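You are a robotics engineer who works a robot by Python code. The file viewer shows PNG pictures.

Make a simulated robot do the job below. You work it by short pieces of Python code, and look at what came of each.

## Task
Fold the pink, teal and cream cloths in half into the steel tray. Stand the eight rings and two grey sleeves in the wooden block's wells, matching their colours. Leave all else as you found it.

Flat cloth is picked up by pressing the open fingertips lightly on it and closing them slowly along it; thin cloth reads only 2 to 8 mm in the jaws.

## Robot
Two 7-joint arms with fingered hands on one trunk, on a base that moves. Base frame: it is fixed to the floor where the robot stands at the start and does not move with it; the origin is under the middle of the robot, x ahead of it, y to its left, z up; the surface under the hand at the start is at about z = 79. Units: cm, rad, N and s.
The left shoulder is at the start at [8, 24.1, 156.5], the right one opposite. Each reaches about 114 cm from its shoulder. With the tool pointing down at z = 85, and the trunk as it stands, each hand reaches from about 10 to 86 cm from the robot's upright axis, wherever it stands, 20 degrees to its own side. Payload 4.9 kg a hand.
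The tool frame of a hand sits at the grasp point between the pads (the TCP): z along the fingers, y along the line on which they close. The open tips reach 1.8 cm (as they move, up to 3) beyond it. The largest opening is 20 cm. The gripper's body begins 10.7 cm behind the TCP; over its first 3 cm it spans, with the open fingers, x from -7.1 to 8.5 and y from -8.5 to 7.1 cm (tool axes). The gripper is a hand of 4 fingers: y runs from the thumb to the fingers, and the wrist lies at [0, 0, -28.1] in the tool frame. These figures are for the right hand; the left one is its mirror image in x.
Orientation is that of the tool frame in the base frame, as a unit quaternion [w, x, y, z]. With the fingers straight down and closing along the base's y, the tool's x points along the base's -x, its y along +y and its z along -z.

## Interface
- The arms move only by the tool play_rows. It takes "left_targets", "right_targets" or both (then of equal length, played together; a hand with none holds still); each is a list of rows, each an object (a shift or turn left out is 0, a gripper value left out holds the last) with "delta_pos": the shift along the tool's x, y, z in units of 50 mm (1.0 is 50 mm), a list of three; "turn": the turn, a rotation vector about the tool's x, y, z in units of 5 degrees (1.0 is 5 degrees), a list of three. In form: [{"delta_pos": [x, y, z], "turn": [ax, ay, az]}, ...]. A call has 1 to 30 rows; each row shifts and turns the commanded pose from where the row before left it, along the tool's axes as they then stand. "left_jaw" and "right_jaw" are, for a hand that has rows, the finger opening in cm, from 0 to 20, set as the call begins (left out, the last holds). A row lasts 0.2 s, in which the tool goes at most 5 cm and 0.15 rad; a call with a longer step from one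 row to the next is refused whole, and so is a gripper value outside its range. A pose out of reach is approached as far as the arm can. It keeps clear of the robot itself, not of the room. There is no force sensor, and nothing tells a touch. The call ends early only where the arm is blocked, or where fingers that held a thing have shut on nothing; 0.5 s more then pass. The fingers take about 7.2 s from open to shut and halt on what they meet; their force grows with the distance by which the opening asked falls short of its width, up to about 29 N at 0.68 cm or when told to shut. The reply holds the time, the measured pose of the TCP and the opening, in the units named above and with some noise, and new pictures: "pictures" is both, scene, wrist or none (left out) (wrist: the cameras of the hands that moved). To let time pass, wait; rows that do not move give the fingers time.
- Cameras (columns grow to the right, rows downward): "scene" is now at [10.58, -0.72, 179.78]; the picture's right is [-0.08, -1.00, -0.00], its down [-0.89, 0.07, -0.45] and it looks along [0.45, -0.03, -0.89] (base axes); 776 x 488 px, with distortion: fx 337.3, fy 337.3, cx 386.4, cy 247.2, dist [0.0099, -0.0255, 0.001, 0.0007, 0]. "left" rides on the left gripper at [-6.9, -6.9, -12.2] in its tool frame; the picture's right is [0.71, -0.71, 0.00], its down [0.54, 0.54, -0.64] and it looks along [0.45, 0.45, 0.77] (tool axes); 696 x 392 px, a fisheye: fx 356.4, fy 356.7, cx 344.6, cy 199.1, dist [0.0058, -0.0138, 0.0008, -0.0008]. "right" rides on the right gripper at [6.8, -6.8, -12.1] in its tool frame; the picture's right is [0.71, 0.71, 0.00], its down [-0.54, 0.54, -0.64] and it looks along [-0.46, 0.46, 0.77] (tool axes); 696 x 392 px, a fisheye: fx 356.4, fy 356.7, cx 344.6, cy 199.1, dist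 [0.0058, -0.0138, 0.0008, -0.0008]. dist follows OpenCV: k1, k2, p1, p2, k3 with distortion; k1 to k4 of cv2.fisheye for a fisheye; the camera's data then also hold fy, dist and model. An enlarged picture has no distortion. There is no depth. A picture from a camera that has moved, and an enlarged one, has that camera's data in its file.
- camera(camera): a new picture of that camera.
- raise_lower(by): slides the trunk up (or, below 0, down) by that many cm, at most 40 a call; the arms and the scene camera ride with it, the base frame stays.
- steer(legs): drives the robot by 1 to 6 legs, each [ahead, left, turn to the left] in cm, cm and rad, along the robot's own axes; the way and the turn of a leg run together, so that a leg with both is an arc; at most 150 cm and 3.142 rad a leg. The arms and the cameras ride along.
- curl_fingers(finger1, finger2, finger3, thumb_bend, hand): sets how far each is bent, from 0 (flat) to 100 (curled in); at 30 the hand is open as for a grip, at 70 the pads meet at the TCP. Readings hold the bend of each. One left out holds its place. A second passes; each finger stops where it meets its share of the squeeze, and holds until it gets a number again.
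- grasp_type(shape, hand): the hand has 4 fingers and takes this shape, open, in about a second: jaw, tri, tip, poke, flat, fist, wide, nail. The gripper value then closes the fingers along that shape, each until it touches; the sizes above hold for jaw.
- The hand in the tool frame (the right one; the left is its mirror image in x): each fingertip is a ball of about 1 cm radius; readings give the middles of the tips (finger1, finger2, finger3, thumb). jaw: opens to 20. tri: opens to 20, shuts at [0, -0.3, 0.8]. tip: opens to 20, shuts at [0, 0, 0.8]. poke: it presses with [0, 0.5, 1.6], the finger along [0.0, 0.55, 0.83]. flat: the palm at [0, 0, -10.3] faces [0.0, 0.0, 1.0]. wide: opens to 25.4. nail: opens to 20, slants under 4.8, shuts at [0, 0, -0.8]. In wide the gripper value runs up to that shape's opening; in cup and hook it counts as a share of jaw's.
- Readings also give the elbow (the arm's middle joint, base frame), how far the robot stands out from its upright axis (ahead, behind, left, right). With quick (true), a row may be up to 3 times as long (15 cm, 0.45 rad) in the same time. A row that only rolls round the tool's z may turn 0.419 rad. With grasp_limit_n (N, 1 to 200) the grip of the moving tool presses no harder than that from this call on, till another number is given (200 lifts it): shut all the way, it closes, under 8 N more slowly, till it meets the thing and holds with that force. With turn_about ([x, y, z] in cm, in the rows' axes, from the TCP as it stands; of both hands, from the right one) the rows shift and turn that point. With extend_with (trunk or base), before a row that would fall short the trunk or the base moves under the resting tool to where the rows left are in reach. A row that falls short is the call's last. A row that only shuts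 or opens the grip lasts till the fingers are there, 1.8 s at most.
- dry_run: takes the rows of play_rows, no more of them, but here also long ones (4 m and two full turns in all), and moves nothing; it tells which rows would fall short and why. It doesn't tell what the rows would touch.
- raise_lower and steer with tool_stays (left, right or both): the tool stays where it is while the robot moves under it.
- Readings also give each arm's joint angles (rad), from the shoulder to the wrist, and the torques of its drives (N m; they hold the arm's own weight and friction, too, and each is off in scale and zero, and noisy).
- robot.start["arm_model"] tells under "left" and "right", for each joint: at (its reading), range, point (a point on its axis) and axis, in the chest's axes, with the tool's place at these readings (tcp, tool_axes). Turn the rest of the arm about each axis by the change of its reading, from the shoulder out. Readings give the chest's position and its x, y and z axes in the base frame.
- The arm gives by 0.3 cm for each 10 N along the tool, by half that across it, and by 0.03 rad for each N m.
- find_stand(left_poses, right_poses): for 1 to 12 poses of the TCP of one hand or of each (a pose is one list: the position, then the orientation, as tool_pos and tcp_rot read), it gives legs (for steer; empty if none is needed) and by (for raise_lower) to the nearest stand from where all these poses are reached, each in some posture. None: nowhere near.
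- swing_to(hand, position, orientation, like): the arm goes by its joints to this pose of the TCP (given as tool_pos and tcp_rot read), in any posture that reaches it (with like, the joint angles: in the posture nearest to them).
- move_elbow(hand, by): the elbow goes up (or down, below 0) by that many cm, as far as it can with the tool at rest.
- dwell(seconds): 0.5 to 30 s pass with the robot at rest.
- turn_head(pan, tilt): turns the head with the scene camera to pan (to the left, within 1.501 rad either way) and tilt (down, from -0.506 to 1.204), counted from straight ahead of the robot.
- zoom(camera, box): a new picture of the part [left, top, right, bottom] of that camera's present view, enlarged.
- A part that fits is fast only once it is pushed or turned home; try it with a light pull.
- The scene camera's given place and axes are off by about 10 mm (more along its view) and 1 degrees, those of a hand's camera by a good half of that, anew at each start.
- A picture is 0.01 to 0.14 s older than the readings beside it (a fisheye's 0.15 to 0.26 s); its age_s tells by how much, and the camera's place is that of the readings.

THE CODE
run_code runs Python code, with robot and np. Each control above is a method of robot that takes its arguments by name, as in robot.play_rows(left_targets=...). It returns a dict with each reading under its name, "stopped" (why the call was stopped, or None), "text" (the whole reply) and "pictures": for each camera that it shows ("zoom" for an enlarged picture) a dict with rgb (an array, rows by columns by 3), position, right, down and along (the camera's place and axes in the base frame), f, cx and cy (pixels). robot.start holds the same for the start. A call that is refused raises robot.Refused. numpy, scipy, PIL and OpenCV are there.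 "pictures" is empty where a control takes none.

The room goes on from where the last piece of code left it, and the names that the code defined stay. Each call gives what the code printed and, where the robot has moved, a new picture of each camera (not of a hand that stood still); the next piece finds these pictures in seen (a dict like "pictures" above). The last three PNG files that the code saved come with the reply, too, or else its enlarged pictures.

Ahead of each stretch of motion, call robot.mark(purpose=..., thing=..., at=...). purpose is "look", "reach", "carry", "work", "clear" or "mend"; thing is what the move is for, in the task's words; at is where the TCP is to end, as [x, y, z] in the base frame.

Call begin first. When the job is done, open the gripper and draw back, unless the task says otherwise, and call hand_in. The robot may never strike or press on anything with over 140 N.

Request:
begin()

```text
The code runs in /workdir/runs/start0.
clock: 0.0
left_tool_pos: [58.18, 8.0, 97.15]
left_tcp_rot: [-0.001, -0.001, 1.0, 0.001]
left_opening: 19.98
left_shape: jaw
left_bend: [30.0, 30.0, 30.0, 30.0]
left_fingertips: [[-10.93, 0.06, 0.77], [0.09, 11.01, 0.77], [11.02, -0.01, 0.77], [0.02, -10.98, 0.84]]
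left_joint angles: [-0.295, 0.192, -0.019, 1.773, 0.003, -1.965, 1.887]
left_joint torques: [-1.83, 19.33, 0.34, 9.34, -0.13, 0.06, 0.06]
left_elbow: [20.1, 20.4, 113.4]
right_tool_pos: [58.0, -45.64, 99.58]
right_tcp_rot: [-0.001, 0.0, 1.0, 0.0]
right_opening: 19.98
right_shape: jaw
right_bend: [30.0, 30.0, 30.0, 30.0]
right_fingertips: [[10.93, -0.01, 0.85], [0.02, 10.9, 0.8], [-10.83, 0.02, 0.74], [0.04, -10.92, 0.84]]
right_joint angles: [0.211, 0.251, 0.236, 1.765, -0.063, -2.007, -2.037]
right_joint torques: [0.07, 28.32, -0.51, 11.75, 0.05, 0.03, 0.09]
right_elbow: [22.5, -28.2, 114.2]
trunk travel left (down, up): [-58.2, 25.8]
robot x, y, heading: [-0.03, 0.09, 0.002]
stands out: [70.0, 30.0, 34.0, 58.0]
chest position: [0.55, -0.16, 156.45]
chest axes: [[1.0, 0.0, -0.0035], [0.0, 1.0, 0.001], [0.0035, -0.001, 1.0]]
head pan, tilt: [-0.077, 1.103]
at 0 s; pictures: scene, right, left
```

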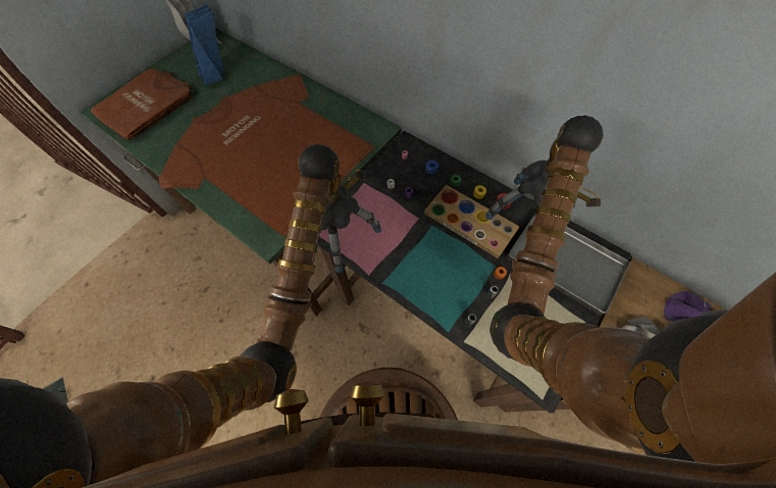

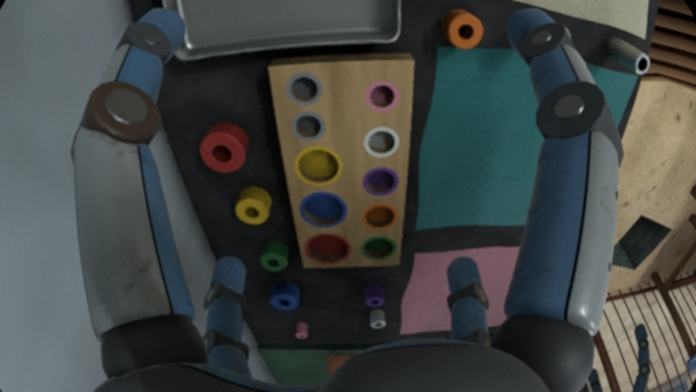

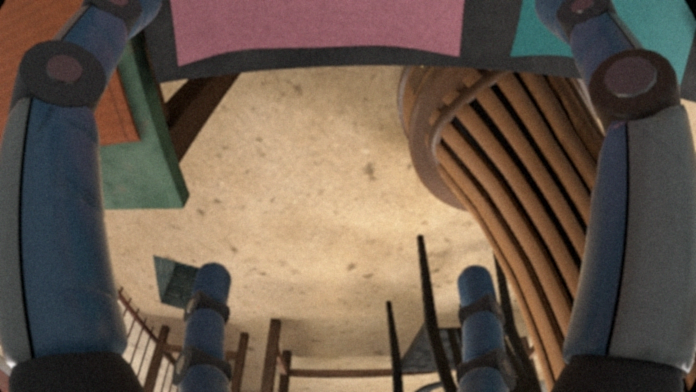

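```python
import numpy as np, cv2, json
from PIL import Image
print(robot.start.keys())
for k,v in robot.start['pictures'].items():
    print(k,{a:b for a,b in v.items() if a!='rgb'})
print(robot.start['arm_model'])
z1=robot.zoom(camera='scene',box=[370,120,570,260])
z2=robot.zoom(camera='scene',box=[440,200,660,420])
z3=robot.zoom(camera='scene',box=[300,150,530,340])
print({a:b for a,b in z1['pictures']['zoom'].items() if a!='rgb'}, z1['pictures']['zoom']['rgb'].shape)
```

```text
dict_keys(['stopped', 'text', 'clock', 'left_tool_pos', 'left_tcp_rot', 'left_opening', 'left_shape', 'left_bend', 'left_fingertips', 'left_joint angles', 'left_joint torques', 'left_elbow', 'right_tool_pos', 'right_tcp_rot', 'right_opening', 'right_shape', 'right_bend', 'right_fingertips', 'right_joint angles', 'right_joint torques', 'right_elbow', 'trunk travel left (down, up)', 'robot x, y, heading', 'stands out', 'chest position', 'chest axes', 'head pan, tilt', 'pictures', 'arm_model'])
scene {'position': array([ 10.58,  -0.72, 179.78]), 'right': array([-7.74e-02, -9.97e-01, -8.00e-04]), 'down': array([-0.8918,  0.0696, -0.4471]), 'along': array([ 0.4458, -0.0339, -0.8945]), 'f': 337.3, 'cx': 386.4, 'cy': 247.2, 'fy': 337.3, 'dist': array([ 0.0099, -0.0255,  0.001 ,  0.0007,  0.    ]), 'model': 'radial', 'age_s': 0.08}
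right {'position': array([ 51.2 , -52.56, 111.84]), 'right': array([-7.070e-01,  7.074e-01,  4.000e-04]), 'down': array([0.5419, 0.5411, 0.6432]), 'along': array([ 0.4546,  0.4549, -0.7657]), 'f': 356.4, 'cx': 344.6, 'cy': 199.1, 'fy': 356.7, 'dist': array([ 0.0058, -0.0138,  0.0008, -0.0008]), 'model': 'fisheye', 'age_s': 0.232}
left {'position': array([ 65.15,   1.09, 109.33]), 'right': array([-7.062e-01, -7.081e-01, -2.000e-04]), 'down': array([-0.5416,  0.5398,  0.6444]), 'along': array([-0.4562,  0.4552, -0.7647]), 'f': 356.4, 'cx': 344.6, 'cy': 199.1, 'fy': 356.7, 'dist': array([ 0.0058, -0.0138,  0.0008, -0.0008]), 'model': 'fisheye', 'age_s': 0.181}
{'left': {'at': [-0.29426, 0.19251, -0.01937, 1.77325, 0.00297, -1.96489, 1.88635], 'range': [[-1.8675, 1.8675], [-1.15192, 2.16421], [-2.56563, 2.56563], [0.03491, 2.56563], [-2.86234, 2.86234], [-2.00713, 2.00713], [-3.00197, 3.00197]], 'point': [[7.41, 24.27, 11.05], [7.45, 24.26, 0.02], [9.95, 23.5, -13.14], [19.66, 20.48, -43.04], [32.77, 16.22, -41.73], [57.36, 8.21, -30.83], [57.4, 8.21, -37.83]], 'axis': [[-0.0035, 0.001, 1.0], [-0.29, -0.957, 0.0], [-0.1866, 0.0565, 0.9808], [-0.3081, -0.9513, -0.0038], [-0.8763, 0.2854, -0.3882], [-0.3092, -0.951, -0.0011], [-0.0048, 0.0004, 1.0]], 'slides': [False, False, False, False, False, False, False], 'tcp': [57.5, 8.2, -58.9], 'tool_axes': [[-1.0, -0.0012, -0.0048], [-0.0012, 1.0, -0.0004], [0.0048, -0.0004, -1.0]]}, 'right': {'at': [0.21049, 0.25168, 0.23544, 1.76435, -0.06336, -2.00643, -2.03628], 'range': [[-1.8675, 1.8675], [-1.15192, 2.16421], [-2.56563, 2.56563], [0.03491, 2.56563], [-2.86234, 2.86234], [-2.00713, 2.00713], [-3.00197, 3.00197]], 'point': [[7.41, -23.92, 11.1], [7.45, -23.93, 0.07], [10.76, -24.64, -12.92], [22.1, -28.06, -42.19], [34.46, -33.98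, -40.28], [57.13, -45.39, -28.29], [57.17, -45.4, -35.29]], 'axis': [[0.0035, -0.001, -1.0], [-0.209, -0.9779, 0.0003], [0.2469, -0.053, -0.9676], [-0.4239, -0.9038, -0.0586], [0.8076, -0.4065, 0.4272], [-0.449, -0.8935, -0.0014], [0.0057, -0.0013, -1.0]], 'slides': [False, False, False, False, False, False, False], 'tcp': [57.29, -45.43, -56.36], 'tool_axes': [[-1.0, 0.0002, -0.0057], [0.0002, 1.0, -0.0013], [0.0057, -0.0013, -1.0]]}}
{'position': array([ 10.58,  -0.72, 179.78]), 'right': array([-7.74e-02, -9.97e-01, -8.00e-04]), 'down': array([-0.8918,  0.0696, -0.4471]), 'along': array([ 0.4458, -0.0339, -0.8945]), 'f': 1171.9, 'cx': 97.5, 'cy': 442.7, 'age_s': 0.08} (487, 776, 3)
at 0 s; pictures: 002_zoom.png, 003_zoom.png, 004_zoom.png
```

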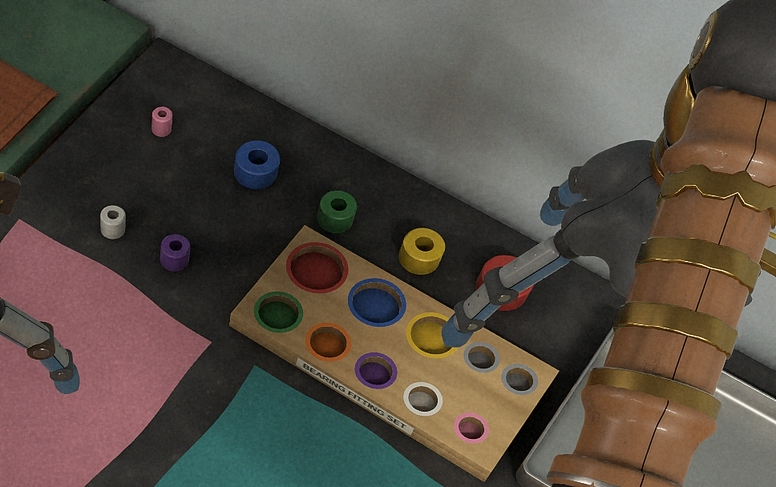

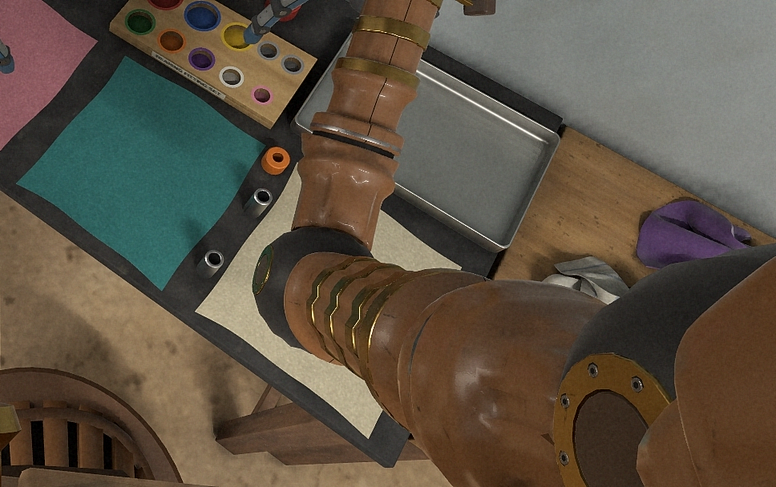

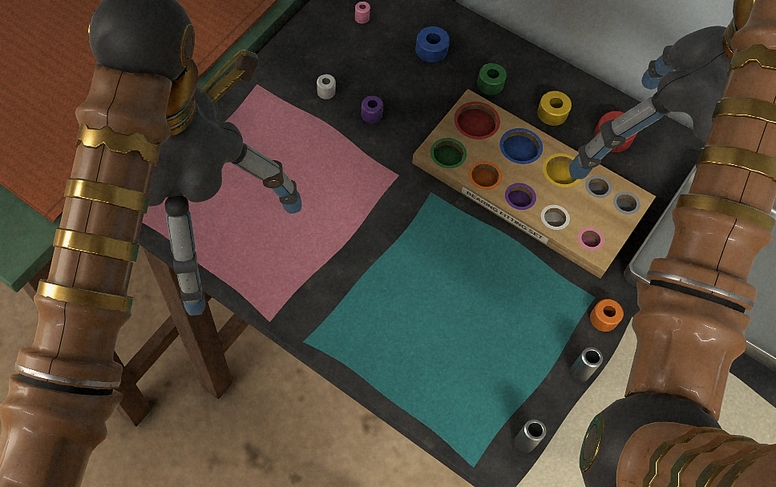

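```python
from scipy.spatial.transform import Rotation as Rot
def ray(p,u,v):
    f=p['f']; fy=p.get('fy',f)
    m=p.get('model',None)
    K=np.array([[f,0,p['cx']],[0,fy,p['cy']],[0,0,1.]])
    if m=='fisheye':
        q=cv2.fisheye.undistortPoints(np.array([[[u,v]]],float),K,np.array(p['dist'],float))[0,0]
    elif m=='radial':
        q=cv2.undistortPoints(np.array([[[u,v]]],float),K,np.array(p['dist'],float))[0,0]
    else:
        q=np.array([(u-p['cx'])/f,(v-p['cy'])/fy])
    d=q[0]*np.array(p['right'])+q[1]*np.array(p['down'])+np.array(p['along'])
    return np.array(p['position'],float),d/np.linalg.norm(d)
def hit(p,u,v,z):
    o,d=ray(p,u,v); return o+d*(z-o[2])/d[2]
def proj(p,P):
    P=np.atleast_2d(np.array(P,float))-np.array(p['position'])
    c=np.stack([P@np.array(p['right']),P@np.array(p['down']),P@np.array(p['along'])],1)
    f=p['f']; fy=p.get('fy',f); m=p.get('model',None)
    if m=='fisheye':
        r=np.hypot(c[:,0],c[:,1]); th=np.arctan2(r,c[:,2]); k=p['dist']
        td=th*(1+k[0]*th**2+k[1]*th**4+k[2]*th**6+k[3]*th**8)
        x=c[:,0]/np.maximum(r,1e-9)*td; y=c[:,1]/np.maximum(r,1e-9)*td
    else:
        x=c[:,0]/c[:,2]; y=c[:,1]/c[:,2]
        if m=='radial':
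            k1,k2,p1,p2,k3=p['dist']; r2=x*x+y*y; g=1+k1*r2+k2*r2**2+k3*r2**3
            x,y=x*g+2*p1*x*y+p2*(r2+2*x*x), y*g+p1*(r2+2*y*y)+2*p2*x*y
            x[r2>3]=1e4
        x[c[:,2]<=0]=1e4
    return np.stack([f*x+p['cx'],fy*y+p['cy']],1)
def tri(*obs):
    A=np.zeros((3,3));b=np.zeros(3);R=[]
    for p,u,v in obs:
        o,d=ray(p,u,v);M=np.eye(3)-np.outer(d,d);A+=M;b+=M@o;R.append((o,M))
    X=np.linalg.solve(A,b); return X,[round(float(np.linalg.norm(M@(X-o))),2) for o,M in R]
S0=robot.start['pictures']
Z1,Z2,Z3=[z['pictures']['zoom'] for z in (z1,z2,z3)]
for nm,p,pts in [('front edge',Z2,[(2,188),(390,467)]),('back',Z1,[(160,38),(600,270)]),('block',Z1,[(306,226),(558,371),(485,473),(230,315)]),
                 ('pink',Z3,[(258,85),(398,176),(270,320),(143,225)]),('teal',Z3,[(432,193),(596,294),(474,466),(304,342)]),('cream',Z2,[(298,163),(462,268),(368,438),(195,311)])]:
    print(nm,[hit(p,u,v,79).round(1).tolist() for u,v in pts])
R0=S0['right']
for a,b in [((306,226),(302,268)),((558,371),(270,61)),((485,473),(414,57)),((230,315),(399,265)),((472,427),(382,96)),((317,267),(327,247)),((279,312),(379,247)),((519,379),(304,88))]:
    print(tri((Z1,*a),(R0,*b)))
print(tri((Z3,432,193),(R0,417,229)),tri((Z3,596,294),(R0,439,47)),tri((Z3,398,176),(R0,412,254)),tri((Z3,258,85),(R0,401,333)))
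```

```text
front edge [[47.7, -0.1, 79.0], [8.0, -45.1, 79.0]]
back [[112.7, -15.8, 79.0], [76.7, -58.1, 79.0]]
block [[84.7, -28.5, 79.0], [65.2, -50.7, 79.0], [54.7, -40.9, 79.0], [74.2, -19.1, 79.0]]
pink [[87.8, 1.6, 79.0], [71.1, -16.7, 79.0], [51.4, 1.8, 79.0], [66.2, 17.8, 79.0]]
teal [[68.1, -20.9, 79.0], [51.7, -39.6, 79.0], [31.5, -20.7, 79.0], [48.2, -2.2, 79.0]]
cream [[48.1, -43.5, 79.0], [31.2, -62.2, 79.0], [11.3, -43.3, 79.0], [28.3, -24.7, 79.0]]
(array([ 84.24353311, -28.39132056,  79.36661379]), [0.13, 0.13])
(array([ 63.80869884, -50.14131057,  80.17963972]), [0.67, 0.67])
(array([ 53.97882629, -40.83277642,  79.68792141]), [0.47, 0.47])
(array([ 73.7922579 , -18.99182533,  79.45861748]), [0.13, 0.13])
(array([ 58.62141324, -40.28250371,  80.44247247]), [0.34, 0.34])
(array([ 78.81074999, -28.70684873,  79.1541443 ]), [0.39, 0.39])
(array([ 73.49470351, -23.94440206,  79.49122475]), [0.33, 0.33])
(array([ 63.43608257, -46.05630578,  80.23943977]), [0.44, 0.44])
(array([ 68.60646755, -21.201794  ,  77.5254642 ]), [0.25, 0.25]) (array([ 51.43149861, -39.7828512 ,  78.93422203]), [0.36, 0.36]) (array([ 72.3674833 , -17.01497298,  76.89000915]), [0.03, 0.03]) (array([89.25133395,  1.63012773, 76.86281919]), [0.16, 0.16])
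at 0 s; pictures: none, as the robot has not moved
```

```python
def ortho(p,z,x0,x1,y0,y1,s=8,th=0.0):
    # top view; rows: far -> near along heading th, columns: left -> right
    n=np.array([np.cos(th),np.sin(th)]);e=np.array([-np.sin(th),np.cos(th)])
    xs=np.arange(x1,x0,-1/s);ys=np.arange(y1,y0,-1/s)
    X,Y=np.meshgrid(xs,ys,indexing='ij')
    P=np.stack([X*n[0]+Y*e[0],X*n[1]+Y*e[1],np.full_like(X,z)],-1).reshape(-1,3)
    uv=proj(p,P).reshape(X.shape+(2,)).astype(np.float32)
    return cv2.remap(np.ascontiguousarray(p['rgb']),uv[...,0],uv[...,1],cv2.INTER_CUBIC)
def grid(im,x0,x1,y0,y1,s=8,step=10):
    im=im.copy()
    for x in np.arange(np.ceil(x0/step)*step,x1,step):
        r=int((x1-x)*s); cv2.line(im,(0,r),(12,r),(255,255,0),1); cv2.putText(im,'%g'%x,(14,r+4),0,0.4,(255,255,0),1)
        for y in np.arange(np.ceil(y0/step)*step,y1,step):
            cv2.drawMarker(im,(int((y1-y)*s),r),(255,255,0),cv2.MARKER_CROSS,5,1)
    for y in np.arange(np.ceil(y0/step)*step,y1,step):
        c=int((y1-y)*s); cv2.putText(im,'%g'%y,(c-8,12),0,0.4,(255,255,0),1)
    return im
def save(im,name,g=1.0):
    if g!=1.0: im=(255*(im/255.)**g).astype(np.uint8)
    Image.fromarray(im).save(name)
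TH=-0.725
save(grid(ortho(S0['scene'],78.5,20,105,-55,80,8,TH),20,105,-55,80),'top.png',0.75)
a=robot.zoom(camera='scene',box=[240,260,580,480])['pictures']['zoom']; save(a['rgb'],'floor.png',0.75)
R0z=robot.zoom(camera='right',box=[170,20,520,350])['pictures']['zoom']; save(R0z['rgb'],'r0z.png',0.75)
```

```text
at 0 s; pictures: top.png, floor.png, r0z.png
```

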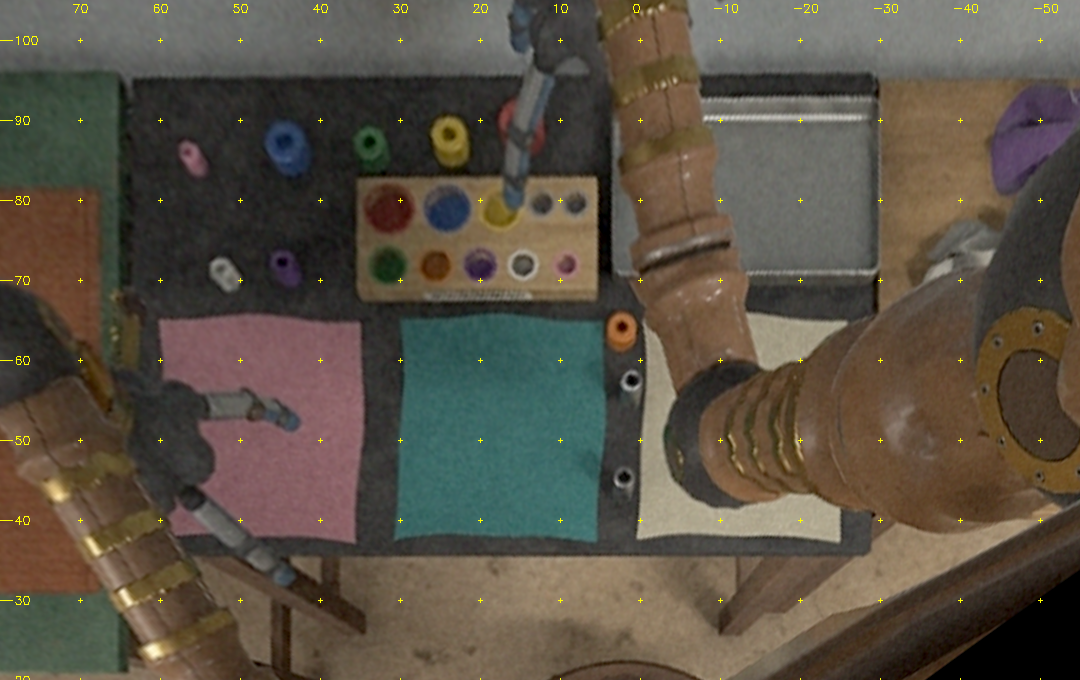

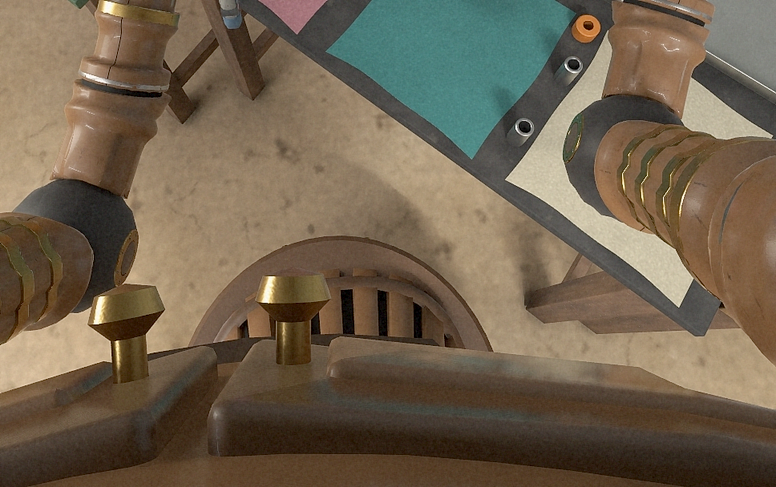

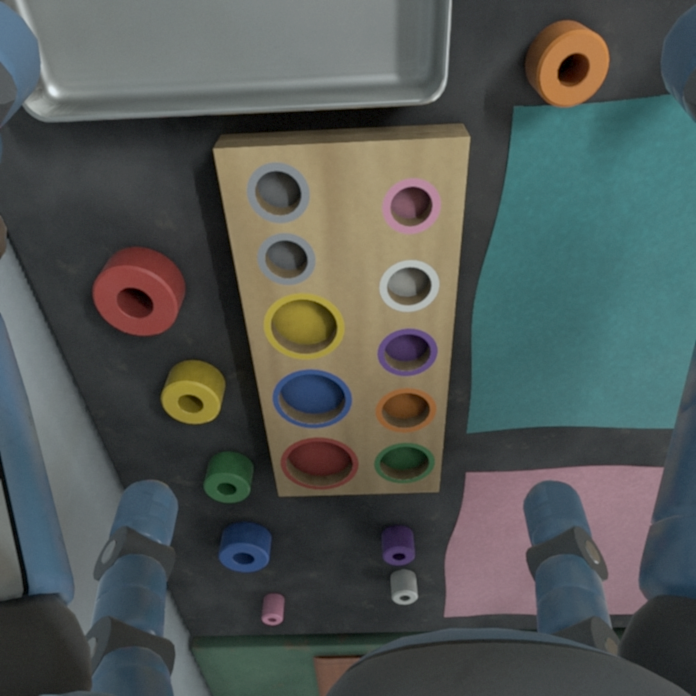

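```python
from scipy.optimize import least_squares
def Rz(a): return Rot.from_rotvec([0,0,a]).as_matrix()
RT=Rz(TH)
def T2W(p): return RT@np.array(p,float)
def W2T(p): return RT.T@np.array(p,float)
for nm,uv in dict(footR=(527,305),footR2=(545,328),footL=(252,100),footL2=(183,124),base=(340,237),base2=(190,345),base3=(493,350)).items():
    print(nm,W2T(hit(a,*uv,0)).round(1),W2T(hit(a,*uv,10)).round(1))
AM=robot.start['arm_model']
def fk(h,q,full=False):
    m=AM[h];R=np.eye(3);t=np.zeros(3);pts=[]
    for i in range(7):
        ax=np.array(m['axis'][i]);ax=ax/np.linalg.norm(ax);p=np.array(m['point'][i])
        pts.append(R@p+t)
        Ri=Rot.from_rotvec(ax*(q[i]-m['at'][i])).as_matrix();ti=p-Ri@p
        t=R@ti+t;R=R@Ri
    P=R@np.array(m['tcp'])+t;Q=R@np.array(m['tool_axes']).T
    return (P,Q,pts) if full else (P,Q)
def ik(h,P,Q,q0=None):
    m=AM[h];lo,hi=np.array(m['range']).T
    q0=np.clip(np.array(m['at'] if q0 is None else q0),lo+1e-3,hi-1e-3)
    def f(q):
        p,R=fk(h,q);return np.r_[p-P,30*Rot.from_matrix(R@Q.T).as_rotvec(),0.05*(q-q0)]
    s=least_squares(f,q0,bounds=(lo,hi));return s.x,np.linalg.norm(s.fun[:6])
DOWN=np.diag([-1.,1,-1])
for h in('left','right'):
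    P,Q,pts=fk(h,AM[h]['at'],True);print(h,np.linalg.norm(pts[3]-pts[1]),np.linalg.norm(pts[5]-pts[3]),np.linalg.norm(P-pts[5]))
poses=[('left',(51.5,57,80),90),('right',(51.5,37.5,80),-90),('left',(51.5,57,98),90),('right',(51.5,37.5,98),-90),('left',(86,-3.5,81),90),('right',(86,-23,81),-90),('left',(86,-3.5,95),90),('left',(51,-3,80),90),('right',(51,-22,80),-90),('right',(51,-22,98),-90),('right',(51,8,98),-90),('left',(51,27,98),90),('left',(84,55,80),0),('right',(88,15,80),0),('right',(80,31,81),0),('right',(45,2,90),0)]
for (n0,l0,dz) in [(4,8,0),(6,8,-5),(6,8,-10),(6,5,-15)]:
    print('stand',n0,l0,dz)
    for h,p,yaw in poses:
        q,e=ik(h,np.array(p)-[n0+0.55,l0,156.45+dz],Rz(0)@DOWN)
        print('  ',h,p,round(e,2),q.round(2), 'elbow',(fk(h,q,True)[2][3]+[n0+0.55,l0,156.45+dz]).round(0))
```

```text
footR [ 39.9 -22.6   0. ] [ 38.1 -21.   10. ]
footR2 [ 38.3 -28.1   0. ] [ 36.6 -26.2  10. ]
footL [39.  55.9  0. ] [37.3 53.2 10. ]
footL2 [24.1 65.5  0. ] [23.2 62.3 10. ]
base [26.3 18.9  0. ] [25.3 18.3 10. ]
base2 [-11.   31.5   0. ] [-9.9 30.1 10. ]
base3 [ 27.7 -21.3   0. ] [ 26.7 -19.7  10. ]
left 44.91699121713297 41.48405717863189 28.070350906249818
right 44.917557814289054 41.48059546342121 28.070484498846827
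stand 4 8 0
   left (51.5, 57, 80) 0.0 [ 0.17  0.03  0.41  1.55 -0.01 -1.58  1.  ] elbow [ 17.  35. 112.]
   right (51.5, 37.5, 80) 0.0 [-0.97  0.55  0.06  0.82 -0.03 -1.37 -0.65] elbow [ 28.   6. 121.]
   left (51.5, 57, 98) 0.01 [-0.28  0.11  0.9   1.94 -0.1  -2.01  0.91] elbow [ 20.  33. 112.]
   right (51.5, 37.5, 98) 0.0 [-0.94  0.51  0.01  1.32 -0.   -1.83 -0.64] elbow [ 27.   5. 120.]
   left (86, -3.5, 81) 6.71 [-0.48  0.93  0.24  0.19 -0.21 -0.99  1.99] elbow [ 47.  16. 133.]
   right (86, -23, 81) 1.41 [ 0.09  0.9   0.06  0.19 -0.05 -1.07 -1.67] elbow [ 50. -20. 132.]
   left (86, -3.5, 95) 1.75 [-0.44  1.08 -0.08  0.19  0.07 -1.24  2.03] elbow [ 49.  14. 139.]
   left (51, -3, 80) 0.0 [-0.58  0.16 -0.19  1.39  0.03 -1.55  2.33] elbow [ 21.  25. 113.]
   right (51, -22, 80) 0.0 [ 0.1  -0.14  0.04  1.72  0.01 -1.58 -1.72] elbow [ 10. -16. 112.]
   right (51, -22, 98) 0.0 [-1.05 -0.2   1.08  2.11  0.19 -2.01 -1.5 ] elbow [ 12. -24. 112.]
   right (51, 8, 98) 0.01 [ 0.5   0.12 -1.12  1.96  0.12 -2.01 -0.9 ] elbow [ 20. -16. 112.]
   left (51, 27, 98) 0.0 [-1.35 -0.21  1.08  2.11  0.2  -2.01  1.93] elbow [ 14.  40. 112.]
   left (84, 55, 80) 2.6 [ 0.3   0.9   0.08  0.19 -0.08 -1.04  1.26] elbow [ 48.  44. 132.]
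   right (88, 15, 80) 7.07 [-0.38  0.92 -0.09  0.19  0.09 -0.98 -1.17] elbow [ 47.  -2. 133.]
   right (80, 31, 81) 7.04 [-0.59  0.93 -0.16  0.19  0.14 -0.99 -0.95] elbow [ 44.   6. 133.]
   right (45, 2, 90) 0.0 [-0.11 -0.18 -0.33  1.99 -0.06 -1.82 -1.15] elbow [  8. -15. 112.]
stand 6 8 -5
   left (51.5, 57, 80) 0.0 [ 0.14 -0.02  0.44  1.72  0.01 -1.7   0.99] elbow [ 17.  34. 107.]
   right (51.5, 37.5, 80) 0.0 [-0.96  0.47 -0.    1.06  0.01 -1.54 -0.61] elbow [ 28.   4. 114.]
   left (51.5, 57, 98) 0.0 [-0.67  0.48  1.55  2.06 -0.54 -2.01  0.44] elbow [ 33.  23. 112.]
   right (51.5, 37.5, 98) 0.0 [-0.97  0.51  0.01  1.44 -0.   -1.95 -0.61] elbow [ 29.   5. 115.]
   left (86, -3.5, 81) 3.49 [-0.46  0.98 -0.    0.19  0.   -1.1   2.03] elbow [ 49.  15. 130.]
   right (86, -23, 81) 0.0 [ 0.03  0.72  0.18  0.68 -0.12 -1.39 -1.72] elbow [ 46. -18. 121.]
   left (86, -3.5, 95) 0.0 [-0.46  0.98 -0.01  0.52  0.01 -1.5   2.04] elbow [ 49.  15. 130.]
   left (51, -3, 80) 0.0 [-0.58  0.12 -0.21  1.56  0.03 -1.68  2.36] elbow [ 22.  26. 108.]
   right (51, -22, 80) 0.0 [ 0.12 -0.18  0.04  1.88  0.01 -1.7  -1.72] elbow [ 10. -16. 107.]
   right (51, -22, 98) 0.0 [-1.42 -0.51  1.26  2.23  0.54 -2.01 -1.12] elbow [ 15. -37. 112.]
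   right (51, 8, 98) 3.36 [-1.87 -0.05  1.27  2.11  0.05 -2.01 -0.94] elbow [ 18. -16. 107.]
   left (51, 27, 98) 0.0 [-1.72 -0.51  1.26  2.24  0.54 -2.01  2.33] elbow [ 21.  52. 112.]
   left (84, 55, 80) 0.0 [ 0.31  0.8   0.    0.49 -0.   -1.29  1.26] elbow [ 47.  43. 123.]
   right (88, 15, 80) 3.76 [-0.38  0.97 -0.13  0.19  0.12 -1.08 -1.16] elbow [ 50.  -1. 130.]
   right (80, 31, 81) 3.92 [-0.6   0.98 -0.22  0.19  0.2  -1.09 -0.93] elbow [ 46.   7. 130.]
   right (45, 2, 90) 0.0 [-0.11 -0.2  -0.36  2.13 -0.07 -1.94 -1.14] elbow [  9. -15. 107.]
stand 6 8 -10
   left (51.5, 57, 80) 0.0 [ 0.15 -0.01  0.43  1.83  0.   -1.82  0.99] elbow [ 17.  34. 102.]
   right (51.5, 37.5, 80) 0.0 [-0.95  0.47 -0.02  1.2   0.01 -1.66 -0.6 ] elbow [ 28.   3. 108.]
   left (51.5, 57, 98) 6.37 [ 0.07  0.    0.52  2.17 -0.   -2.01  0.98] elbow [ 18.  35. 102.]
   right (51.5, 37.5, 98) 0.0 [-0.55  0.62 -0.61  1.51  0.38 -2.01 -0.33] elbow [ 37.   1. 112.]
   left (86, -3.5, 81) 1.73 [-0.46  1.03 -0.06  0.19  0.05 -1.19  2.04] elbow [ 50.  14. 127.]
   right (86, -23, 81) 0.0 [ 0.02  0.68  0.18  0.87 -0.11 -1.54 -1.72] elbow [ 45. -17. 114.]
   left (86, -3.5, 95) 0.0 [-0.46  0.95 -0.02  0.69  0.01 -1.65  2.04] elbow [ 49.  15. 124.]
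   left (51, -3, 80) 0.0 [-0.58  0.13 -0.21  1.67  0.03 -1.8   2.36] elbow [ 22.  26. 103.]
   right (51, -22, 80) 0.0 [ 0.12 -0.17  0.04  1.99  0.01 -1.82 -1.72] elbow [ 10. -16. 102.]
   right (51, -22, 98) 0.0 [-1.59 -0.68  1.36  2.3   0.75 -2.01 -0.91] elbow [ 19. -43. 111.]
   right (51, 8, 98) 0.0 [ 1.36 -0.67 -1.56  2.14 -0.75 -2.01 -1.75] elbow [ 12.  12. 111.]
   left (51, 27, 98) 0.34 [-1.87 -0.67  1.35  2.31  0.74 -2.01  2.52] elbow [ 26.  57. 111.]
   left (84, 55, 80) 0.0 [ 0.31  0.72  0.02  0.75 -0.02 -1.48  1.25] elbow [ 45.  42. 116.]
   right (88, 15, 80) 1.96 [-0.39  1.02 -0.02  0.19  0.02 -1.18 -1.17] elbow [ 51.  -0. 127.]
   right (80, 31, 81) 2.17 [-0.61  1.04 -0.07  0.19  0.06 -1.18 -0.95] elbow [ 47.   8. 127.]
   right (45, 2, 90) 0.0 [ 0.77 -0.38 -1.06  2.22 -0.36 -2.01 -1.47] elbow [  6.  -3. 104.]
stand 6 5 -15
   left (51.5, 57, 80) 0.0 [ 0.24  0.06  0.42  1.88 -0.03 -1.94  0.9 ] elbow [20. 32. 97.]
   right (51.5, 37.5, 80) 0.0 [-1.    0.53  0.02  1.21 -0.01 -1.74 -0.59] elbow [ 28.   3. 105.]
   left (51.5, 57, 98) 0.0 [-0.45  0.81  1.48  2.13 -0.92 -2.01  0.08] elbow [ 45.  19. 111.]
   right (51.5, 37.5, 98) 0.0 [-0.5   0.78 -0.78  1.47  0.58 -2.01 -0.19] elbow [ 42.  -0. 112.]
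   left (86, -3.5, 81) 0.0 [-0.42  0.95 -0.01  0.49  0.01 -1.43  2.  ] elbow [ 49.  13. 119.]
   right (86, -23, 81) 0.0 [-0.03  0.66  0.17  1.02 -0.1  -1.68 -1.69] elbow [ 45. -19. 109.]
   left (86, -3.5, 95) 0.0 [-0.42  0.91 -0.02  0.89  0.01 -1.81  2.  ] elbow [ 49.  14. 118.]
   left (51, -3, 80) 0.0 [-0.54  0.11 -0.19  1.82  0.02 -1.93  2.31] elbow [21. 24. 97.]
   right (51, -22, 80) 0.0 [ 0.08 -0.16  0.    2.1   0.   -1.95 -1.65] elbow [ 11. -19.  97.]
   right (51, -22, 98) 0.0 [-1.77 -0.82  1.44  2.37  0.94 -2.01 -0.67] elbow [ 24. -50. 111.]
   right (51, 8, 98) 0.0 [ 0.47  0.81 -1.5   2.15  0.92 -2.01 -0.07] elbow [ 45. -30. 111.]
   left (51, 27, 98) 0.76 [-1.87 -0.8   1.43  2.38  0.91 -2.01  2.58] elbow [ 27.  58. 110.]
   left (84, 55, 80) 0.0 [ 0.34  0.74  0.02  0.85 -0.02 -1.59  1.21] elbow [ 45.  40. 111.]
   right (88, 15, 80) 1.22 [-0.44  1.08  0.06  0.19 -0.06 -1.25 -1.15] elbow [ 52.  -2. 124.]
   right (80, 31, 81) 1.89 [-0.64  1.1  -0.09  0.19  0.08 -1.25 -0.91] elbow [ 47.   6. 125.]
   right (45, 2, 90) 0.0 [ 1.07 -0.59 -1.3   2.26 -0.63 -2.01 -1.68] elbow [  6.   4. 104.]
at 0 s; pictures: none, as the robot has not moved
```

```python
L0=S0['left']
im=cv2.resize(L0['rgb'],None,fx=1.6,fy=1.6)
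for z,col in [(0,(255,0,0)),(40,(0,255,0)),(60,(0,255,255)),(78,(255,255,0))]:
    for r in ([30] if z==0 else [15,20]):
        t=np.linspace(0,2*np.pi,120)
        for u,v in proj(L0,np.c_[r*np.cos(t),r*np.sin(t),t*0+z])*1.6:
            cv2.circle(im,(int(u),int(v)),1,col,-1)
save(im,'l0.png',0.8)
b=robot.zoom(camera='scene',box=[590,240,740,350])['pictures']['zoom']; save(b['rgb'],'side.png',0.75)
```

```text
at 0 s; pictures: l0.png, side.png
```

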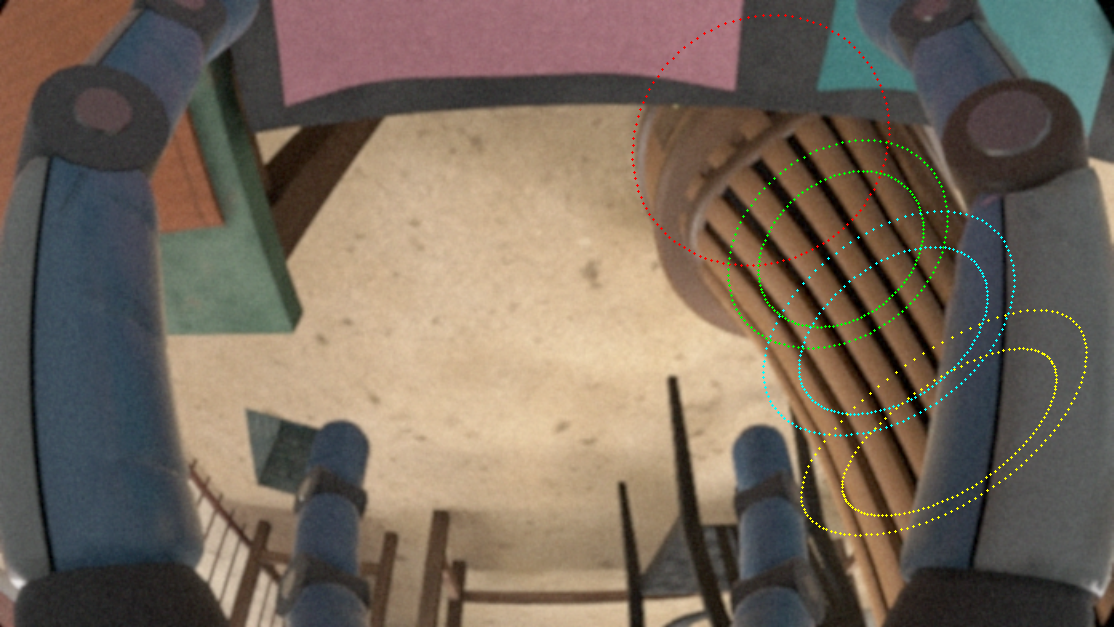

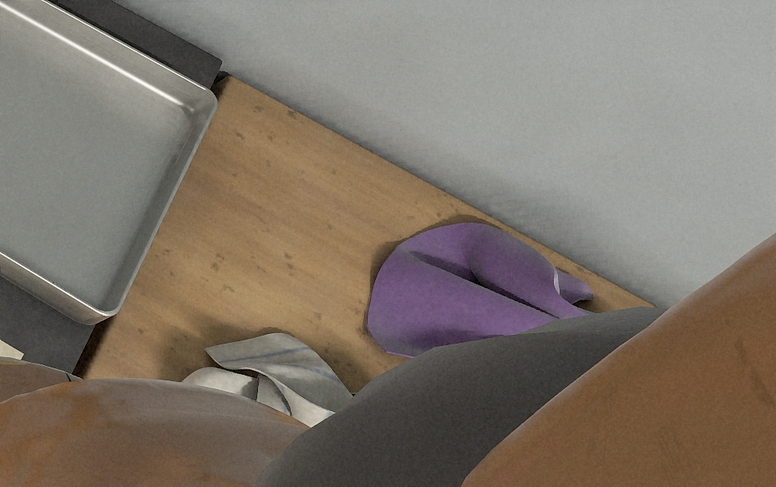

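```python
ST=robot.start
LOG=[]
def brief(r):
    print('stopped',r['stopped'],'t',r['clock'])
    for h in('left','right'):
        print(h,'T',W2T(r[h+'_tool_pos']).round(2),'open',r[h+'_opening'],'q',r[h+'_joint angles'],'tq',r[h+'_joint torques'])
def leg_to(r,n,l,th):
    x,y,h=r['robot x, y, heading']; d=Rz(-h)@(T2W([n,l,0])-[x,y,0]); t=th-h
    V=np.eye(2) if abs(t)<1e-4 else np.array([[np.sin(t),-(1-np.cos(t))],[1-np.cos(t),np.sin(t)]])/t
    ab=np.linalg.solve(V,d[:2]); return [float(ab[0]),float(ab[1]),float(t)]
lg=leg_to(ST,8,12,TH);print(lg)
robot.mark(purpose='reach',thing='pink cloth',at=T2W([51.5,57,80]).tolist())
ST=robot.steer(legs=[lg]);brief(ST);print(ST['text'])
```

```text
[12.067735517581493, 8.483537629851346, -0.727]
stopped None t 2.5
left T [66.21 19.38 97.23] open 19.98 q [-0.295, 0.194, -0.019, 1.773, 0.002, -1.967, 1.887] tq [-0.53, 19.12, 0.7, 8.8, -0.12, 0.11, 0.04]
right T [ 65.52 -34.25  99.61] open 19.98 q [0.211, 0.251, 0.236, 1.765, -0.063, -2.007, -2.037] tq [-0.69, 28.56, -0.49, 11.65, -0.01, 0.17, 0.12]
clock: 2.5
left_tool_pos: [62.41, -29.4, 97.23]
left_tcp_rot: [0.0, 0.358, 0.934, 0.002]
left_opening: 19.98
left_shape: jaw
left_bend: [30.0, 30.0, 30.0, 30.0]
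left_fingertips: [[-10.93, 0.06, 0.77], [0.09, 11.01, 0.77], [11.02, -0.01, 0.77], [0.02, -10.98, 0.84]]
left_joint angles: [-0.295, 0.194, -0.019, 1.773, 0.002, -1.967, 1.887]
left_joint torques: [-0.53, 19.12, 0.7, 8.8, -0.12, 0.11, 0.04]
left_elbow: [42.5, 5.2, 113.4]
right_tool_pos: [26.33, -69.09, 99.61]
right_tcp_rot: [-0.001, 0.359, 0.933, 0.001]
right_opening: 19.98
right_shape: jaw
right_bend: [30.0, 30.0, 30.0, 30.0]
right_fingertips: [[10.93, -0.01, 0.85], [0.02, 10.9, 0.8], [-10.83, 0.02, 0.74], [0.04, -10.92, 0.84]]
right_joint angles: [0.211, 0.251, 0.236, 1.765, -0.063, -2.007, -2.037]
right_joint torques: [-0.69, 28.56, -0.49, 11.65, -0.01, 0.17, 0.12]
right_elbow: [11.7, -32.4, 114.2]
trunk travel left (down, up): [-58.2, 25.8]
robot x, y, heading: [14.11, 3.74, -0.738]
stands out: [70.0, 30.0, 34.0, 58.0]
chest position: [14.17, 3.17, 156.45]
chest axes: [[0.7421, -0.6702, -0.0029], [0.6702, 0.7421, 0.001], [0.0015, -0.0027, 1.0]]
head pan, tilt: [-0.077, 1.103]
at 2 s; pictures: scene, right, left
```

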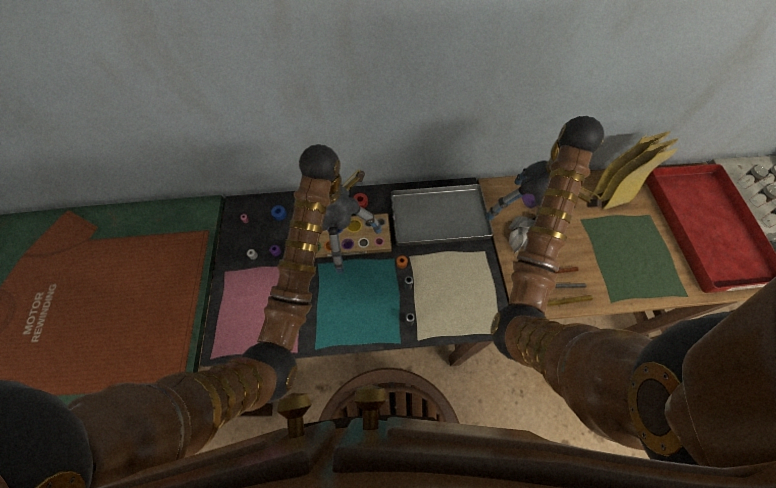

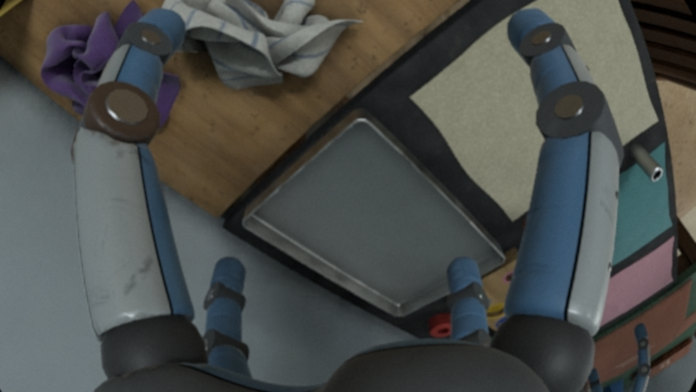

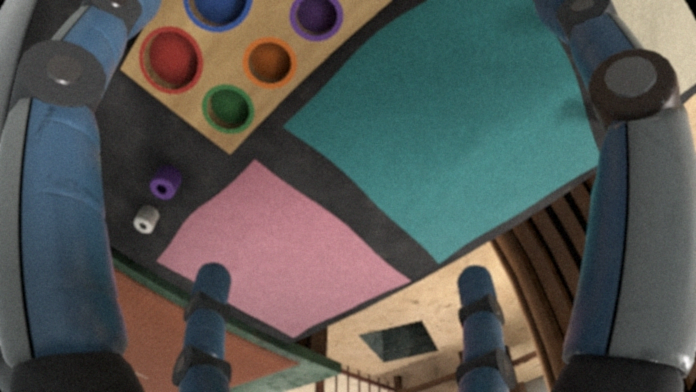

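```python
def axes(p): return np.array([p['right'],p['down'],p['along']],float).T
def tag(p,cam,parent=None):
    p['cam']=cam; p['Rc']=axes(parent if parent is not None else p); return p
def snap(cam,box=None):
    par=tag(robot.camera(camera=cam)['pictures'][cam],cam)
    if box is None: return par
    return tag(robot.zoom(camera=cam,box=list(map(int,box)))['pictures']['zoom'],cam,par)
for c in S0: tag(S0[c],c)
for z in (Z1,Z2,Z3): tag(z,'scene',S0['scene'])
tag(R0z,'right',S0['right'])
S1={c:tag(seen[c],c) for c in seen}
A1=snap('scene',[380,165,550,275]);A2=snap('scene',[305,235,515,360]);A3=snap('scene',[195,190,405,370])
B1=snap('right',[200,0,680,340]);C1=snap('left',[100,0,480,350]);C2=snap('left',[260,0,620,290])
for p in (A1,B1,C1): print({k:v for k,v in p.items() if k not in('rgb',)},p['rgb'].shape)
save(A1['rgb'],'a1.png',0.8);save(A2['rgb'],'a2.png',0.8);save(A3['rgb'],'a3.png',0.8)
```

```text
{'position': array([ 21.22,  -3.95, 179.79]), 'right': array([-0.7257, -0.688 , -0.0008]), 'down': array([-0.615 ,  0.6491, -0.4477]), 'along': array([ 0.3085, -0.3244, -0.8942]), 'f': 1493.2, 'cx': 40.4, 'cy': 364.1, 'age_s': 0.089, 'cam': 'scene', 'Rc': array([[-7.257e-01, -6.150e-01,  3.085e-01],
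       [-6.880e-01,  6.491e-01, -3.244e-01],
       [-8.000e-04, -4.477e-01, -8.942e-01]])} (487, 776, 3)
{'position': array([ 16.69, -69.69, 111.84]), 'right': array([-0.0507,  0.9987,  0.0021]), 'down': array([0.764 , 0.0375, 0.6441]), 'along': array([ 0.6433,  0.0342, -0.765 ]), 'f': 313.9, 'cx': 152.3, 'cy': 407.8, 'age_s': 0.241, 'cam': 'right', 'Rc': array([[-0.0507,  0.764 ,  0.6433],
       [ 0.9987,  0.0375,  0.0342],
       [ 0.0021,  0.6441, -0.765 ]])} (696, 696, 3)
{'position': array([ 62.96, -39.2 , 109.41]), 'right': array([-0.9987, -0.0518, -0.0014]), 'down': array([-0.0405,  0.7625,  0.6458]), 'along': array([-0.0324,  0.645 , -0.7635]), 'f': 495.5, 'cx': 472.5, 'cy': 404.2, 'age_s': 0.19, 'cam': 'left', 'Rc': array([[-0.9987, -0.0405, -0.0324],
       [-0.0518,  0.7625,  0.645 ],
       [-0.0014,  0.6458, -0.7635]])} (696, 696, 3)
at 2 s; pictures: a1.png, a2.png, a3.png
```

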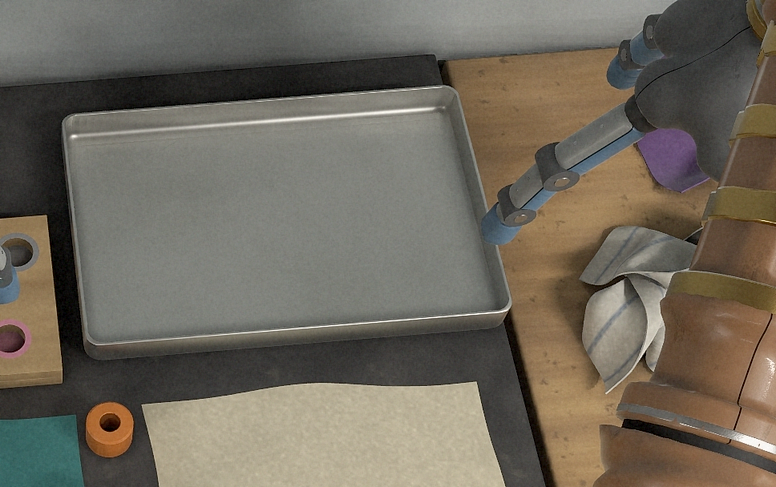

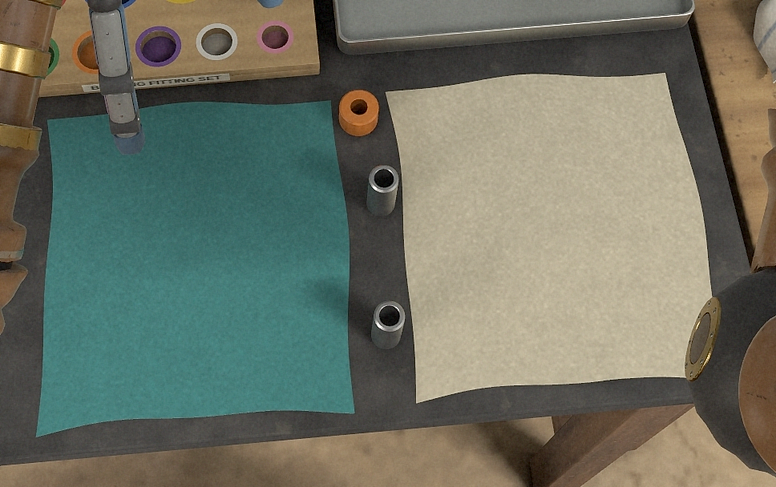

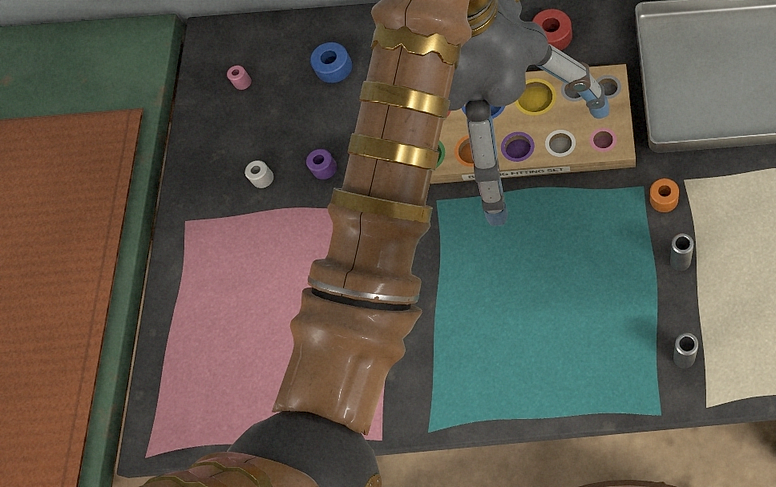

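```python
save(B1['rgb'],'b1.png',0.8);save(C1['rgb'],'c1.png',1);save(C2['rgb'],'c2.png',1)
```

```text
at 2 s; pictures: b1.png, c1.png, c2.png
```

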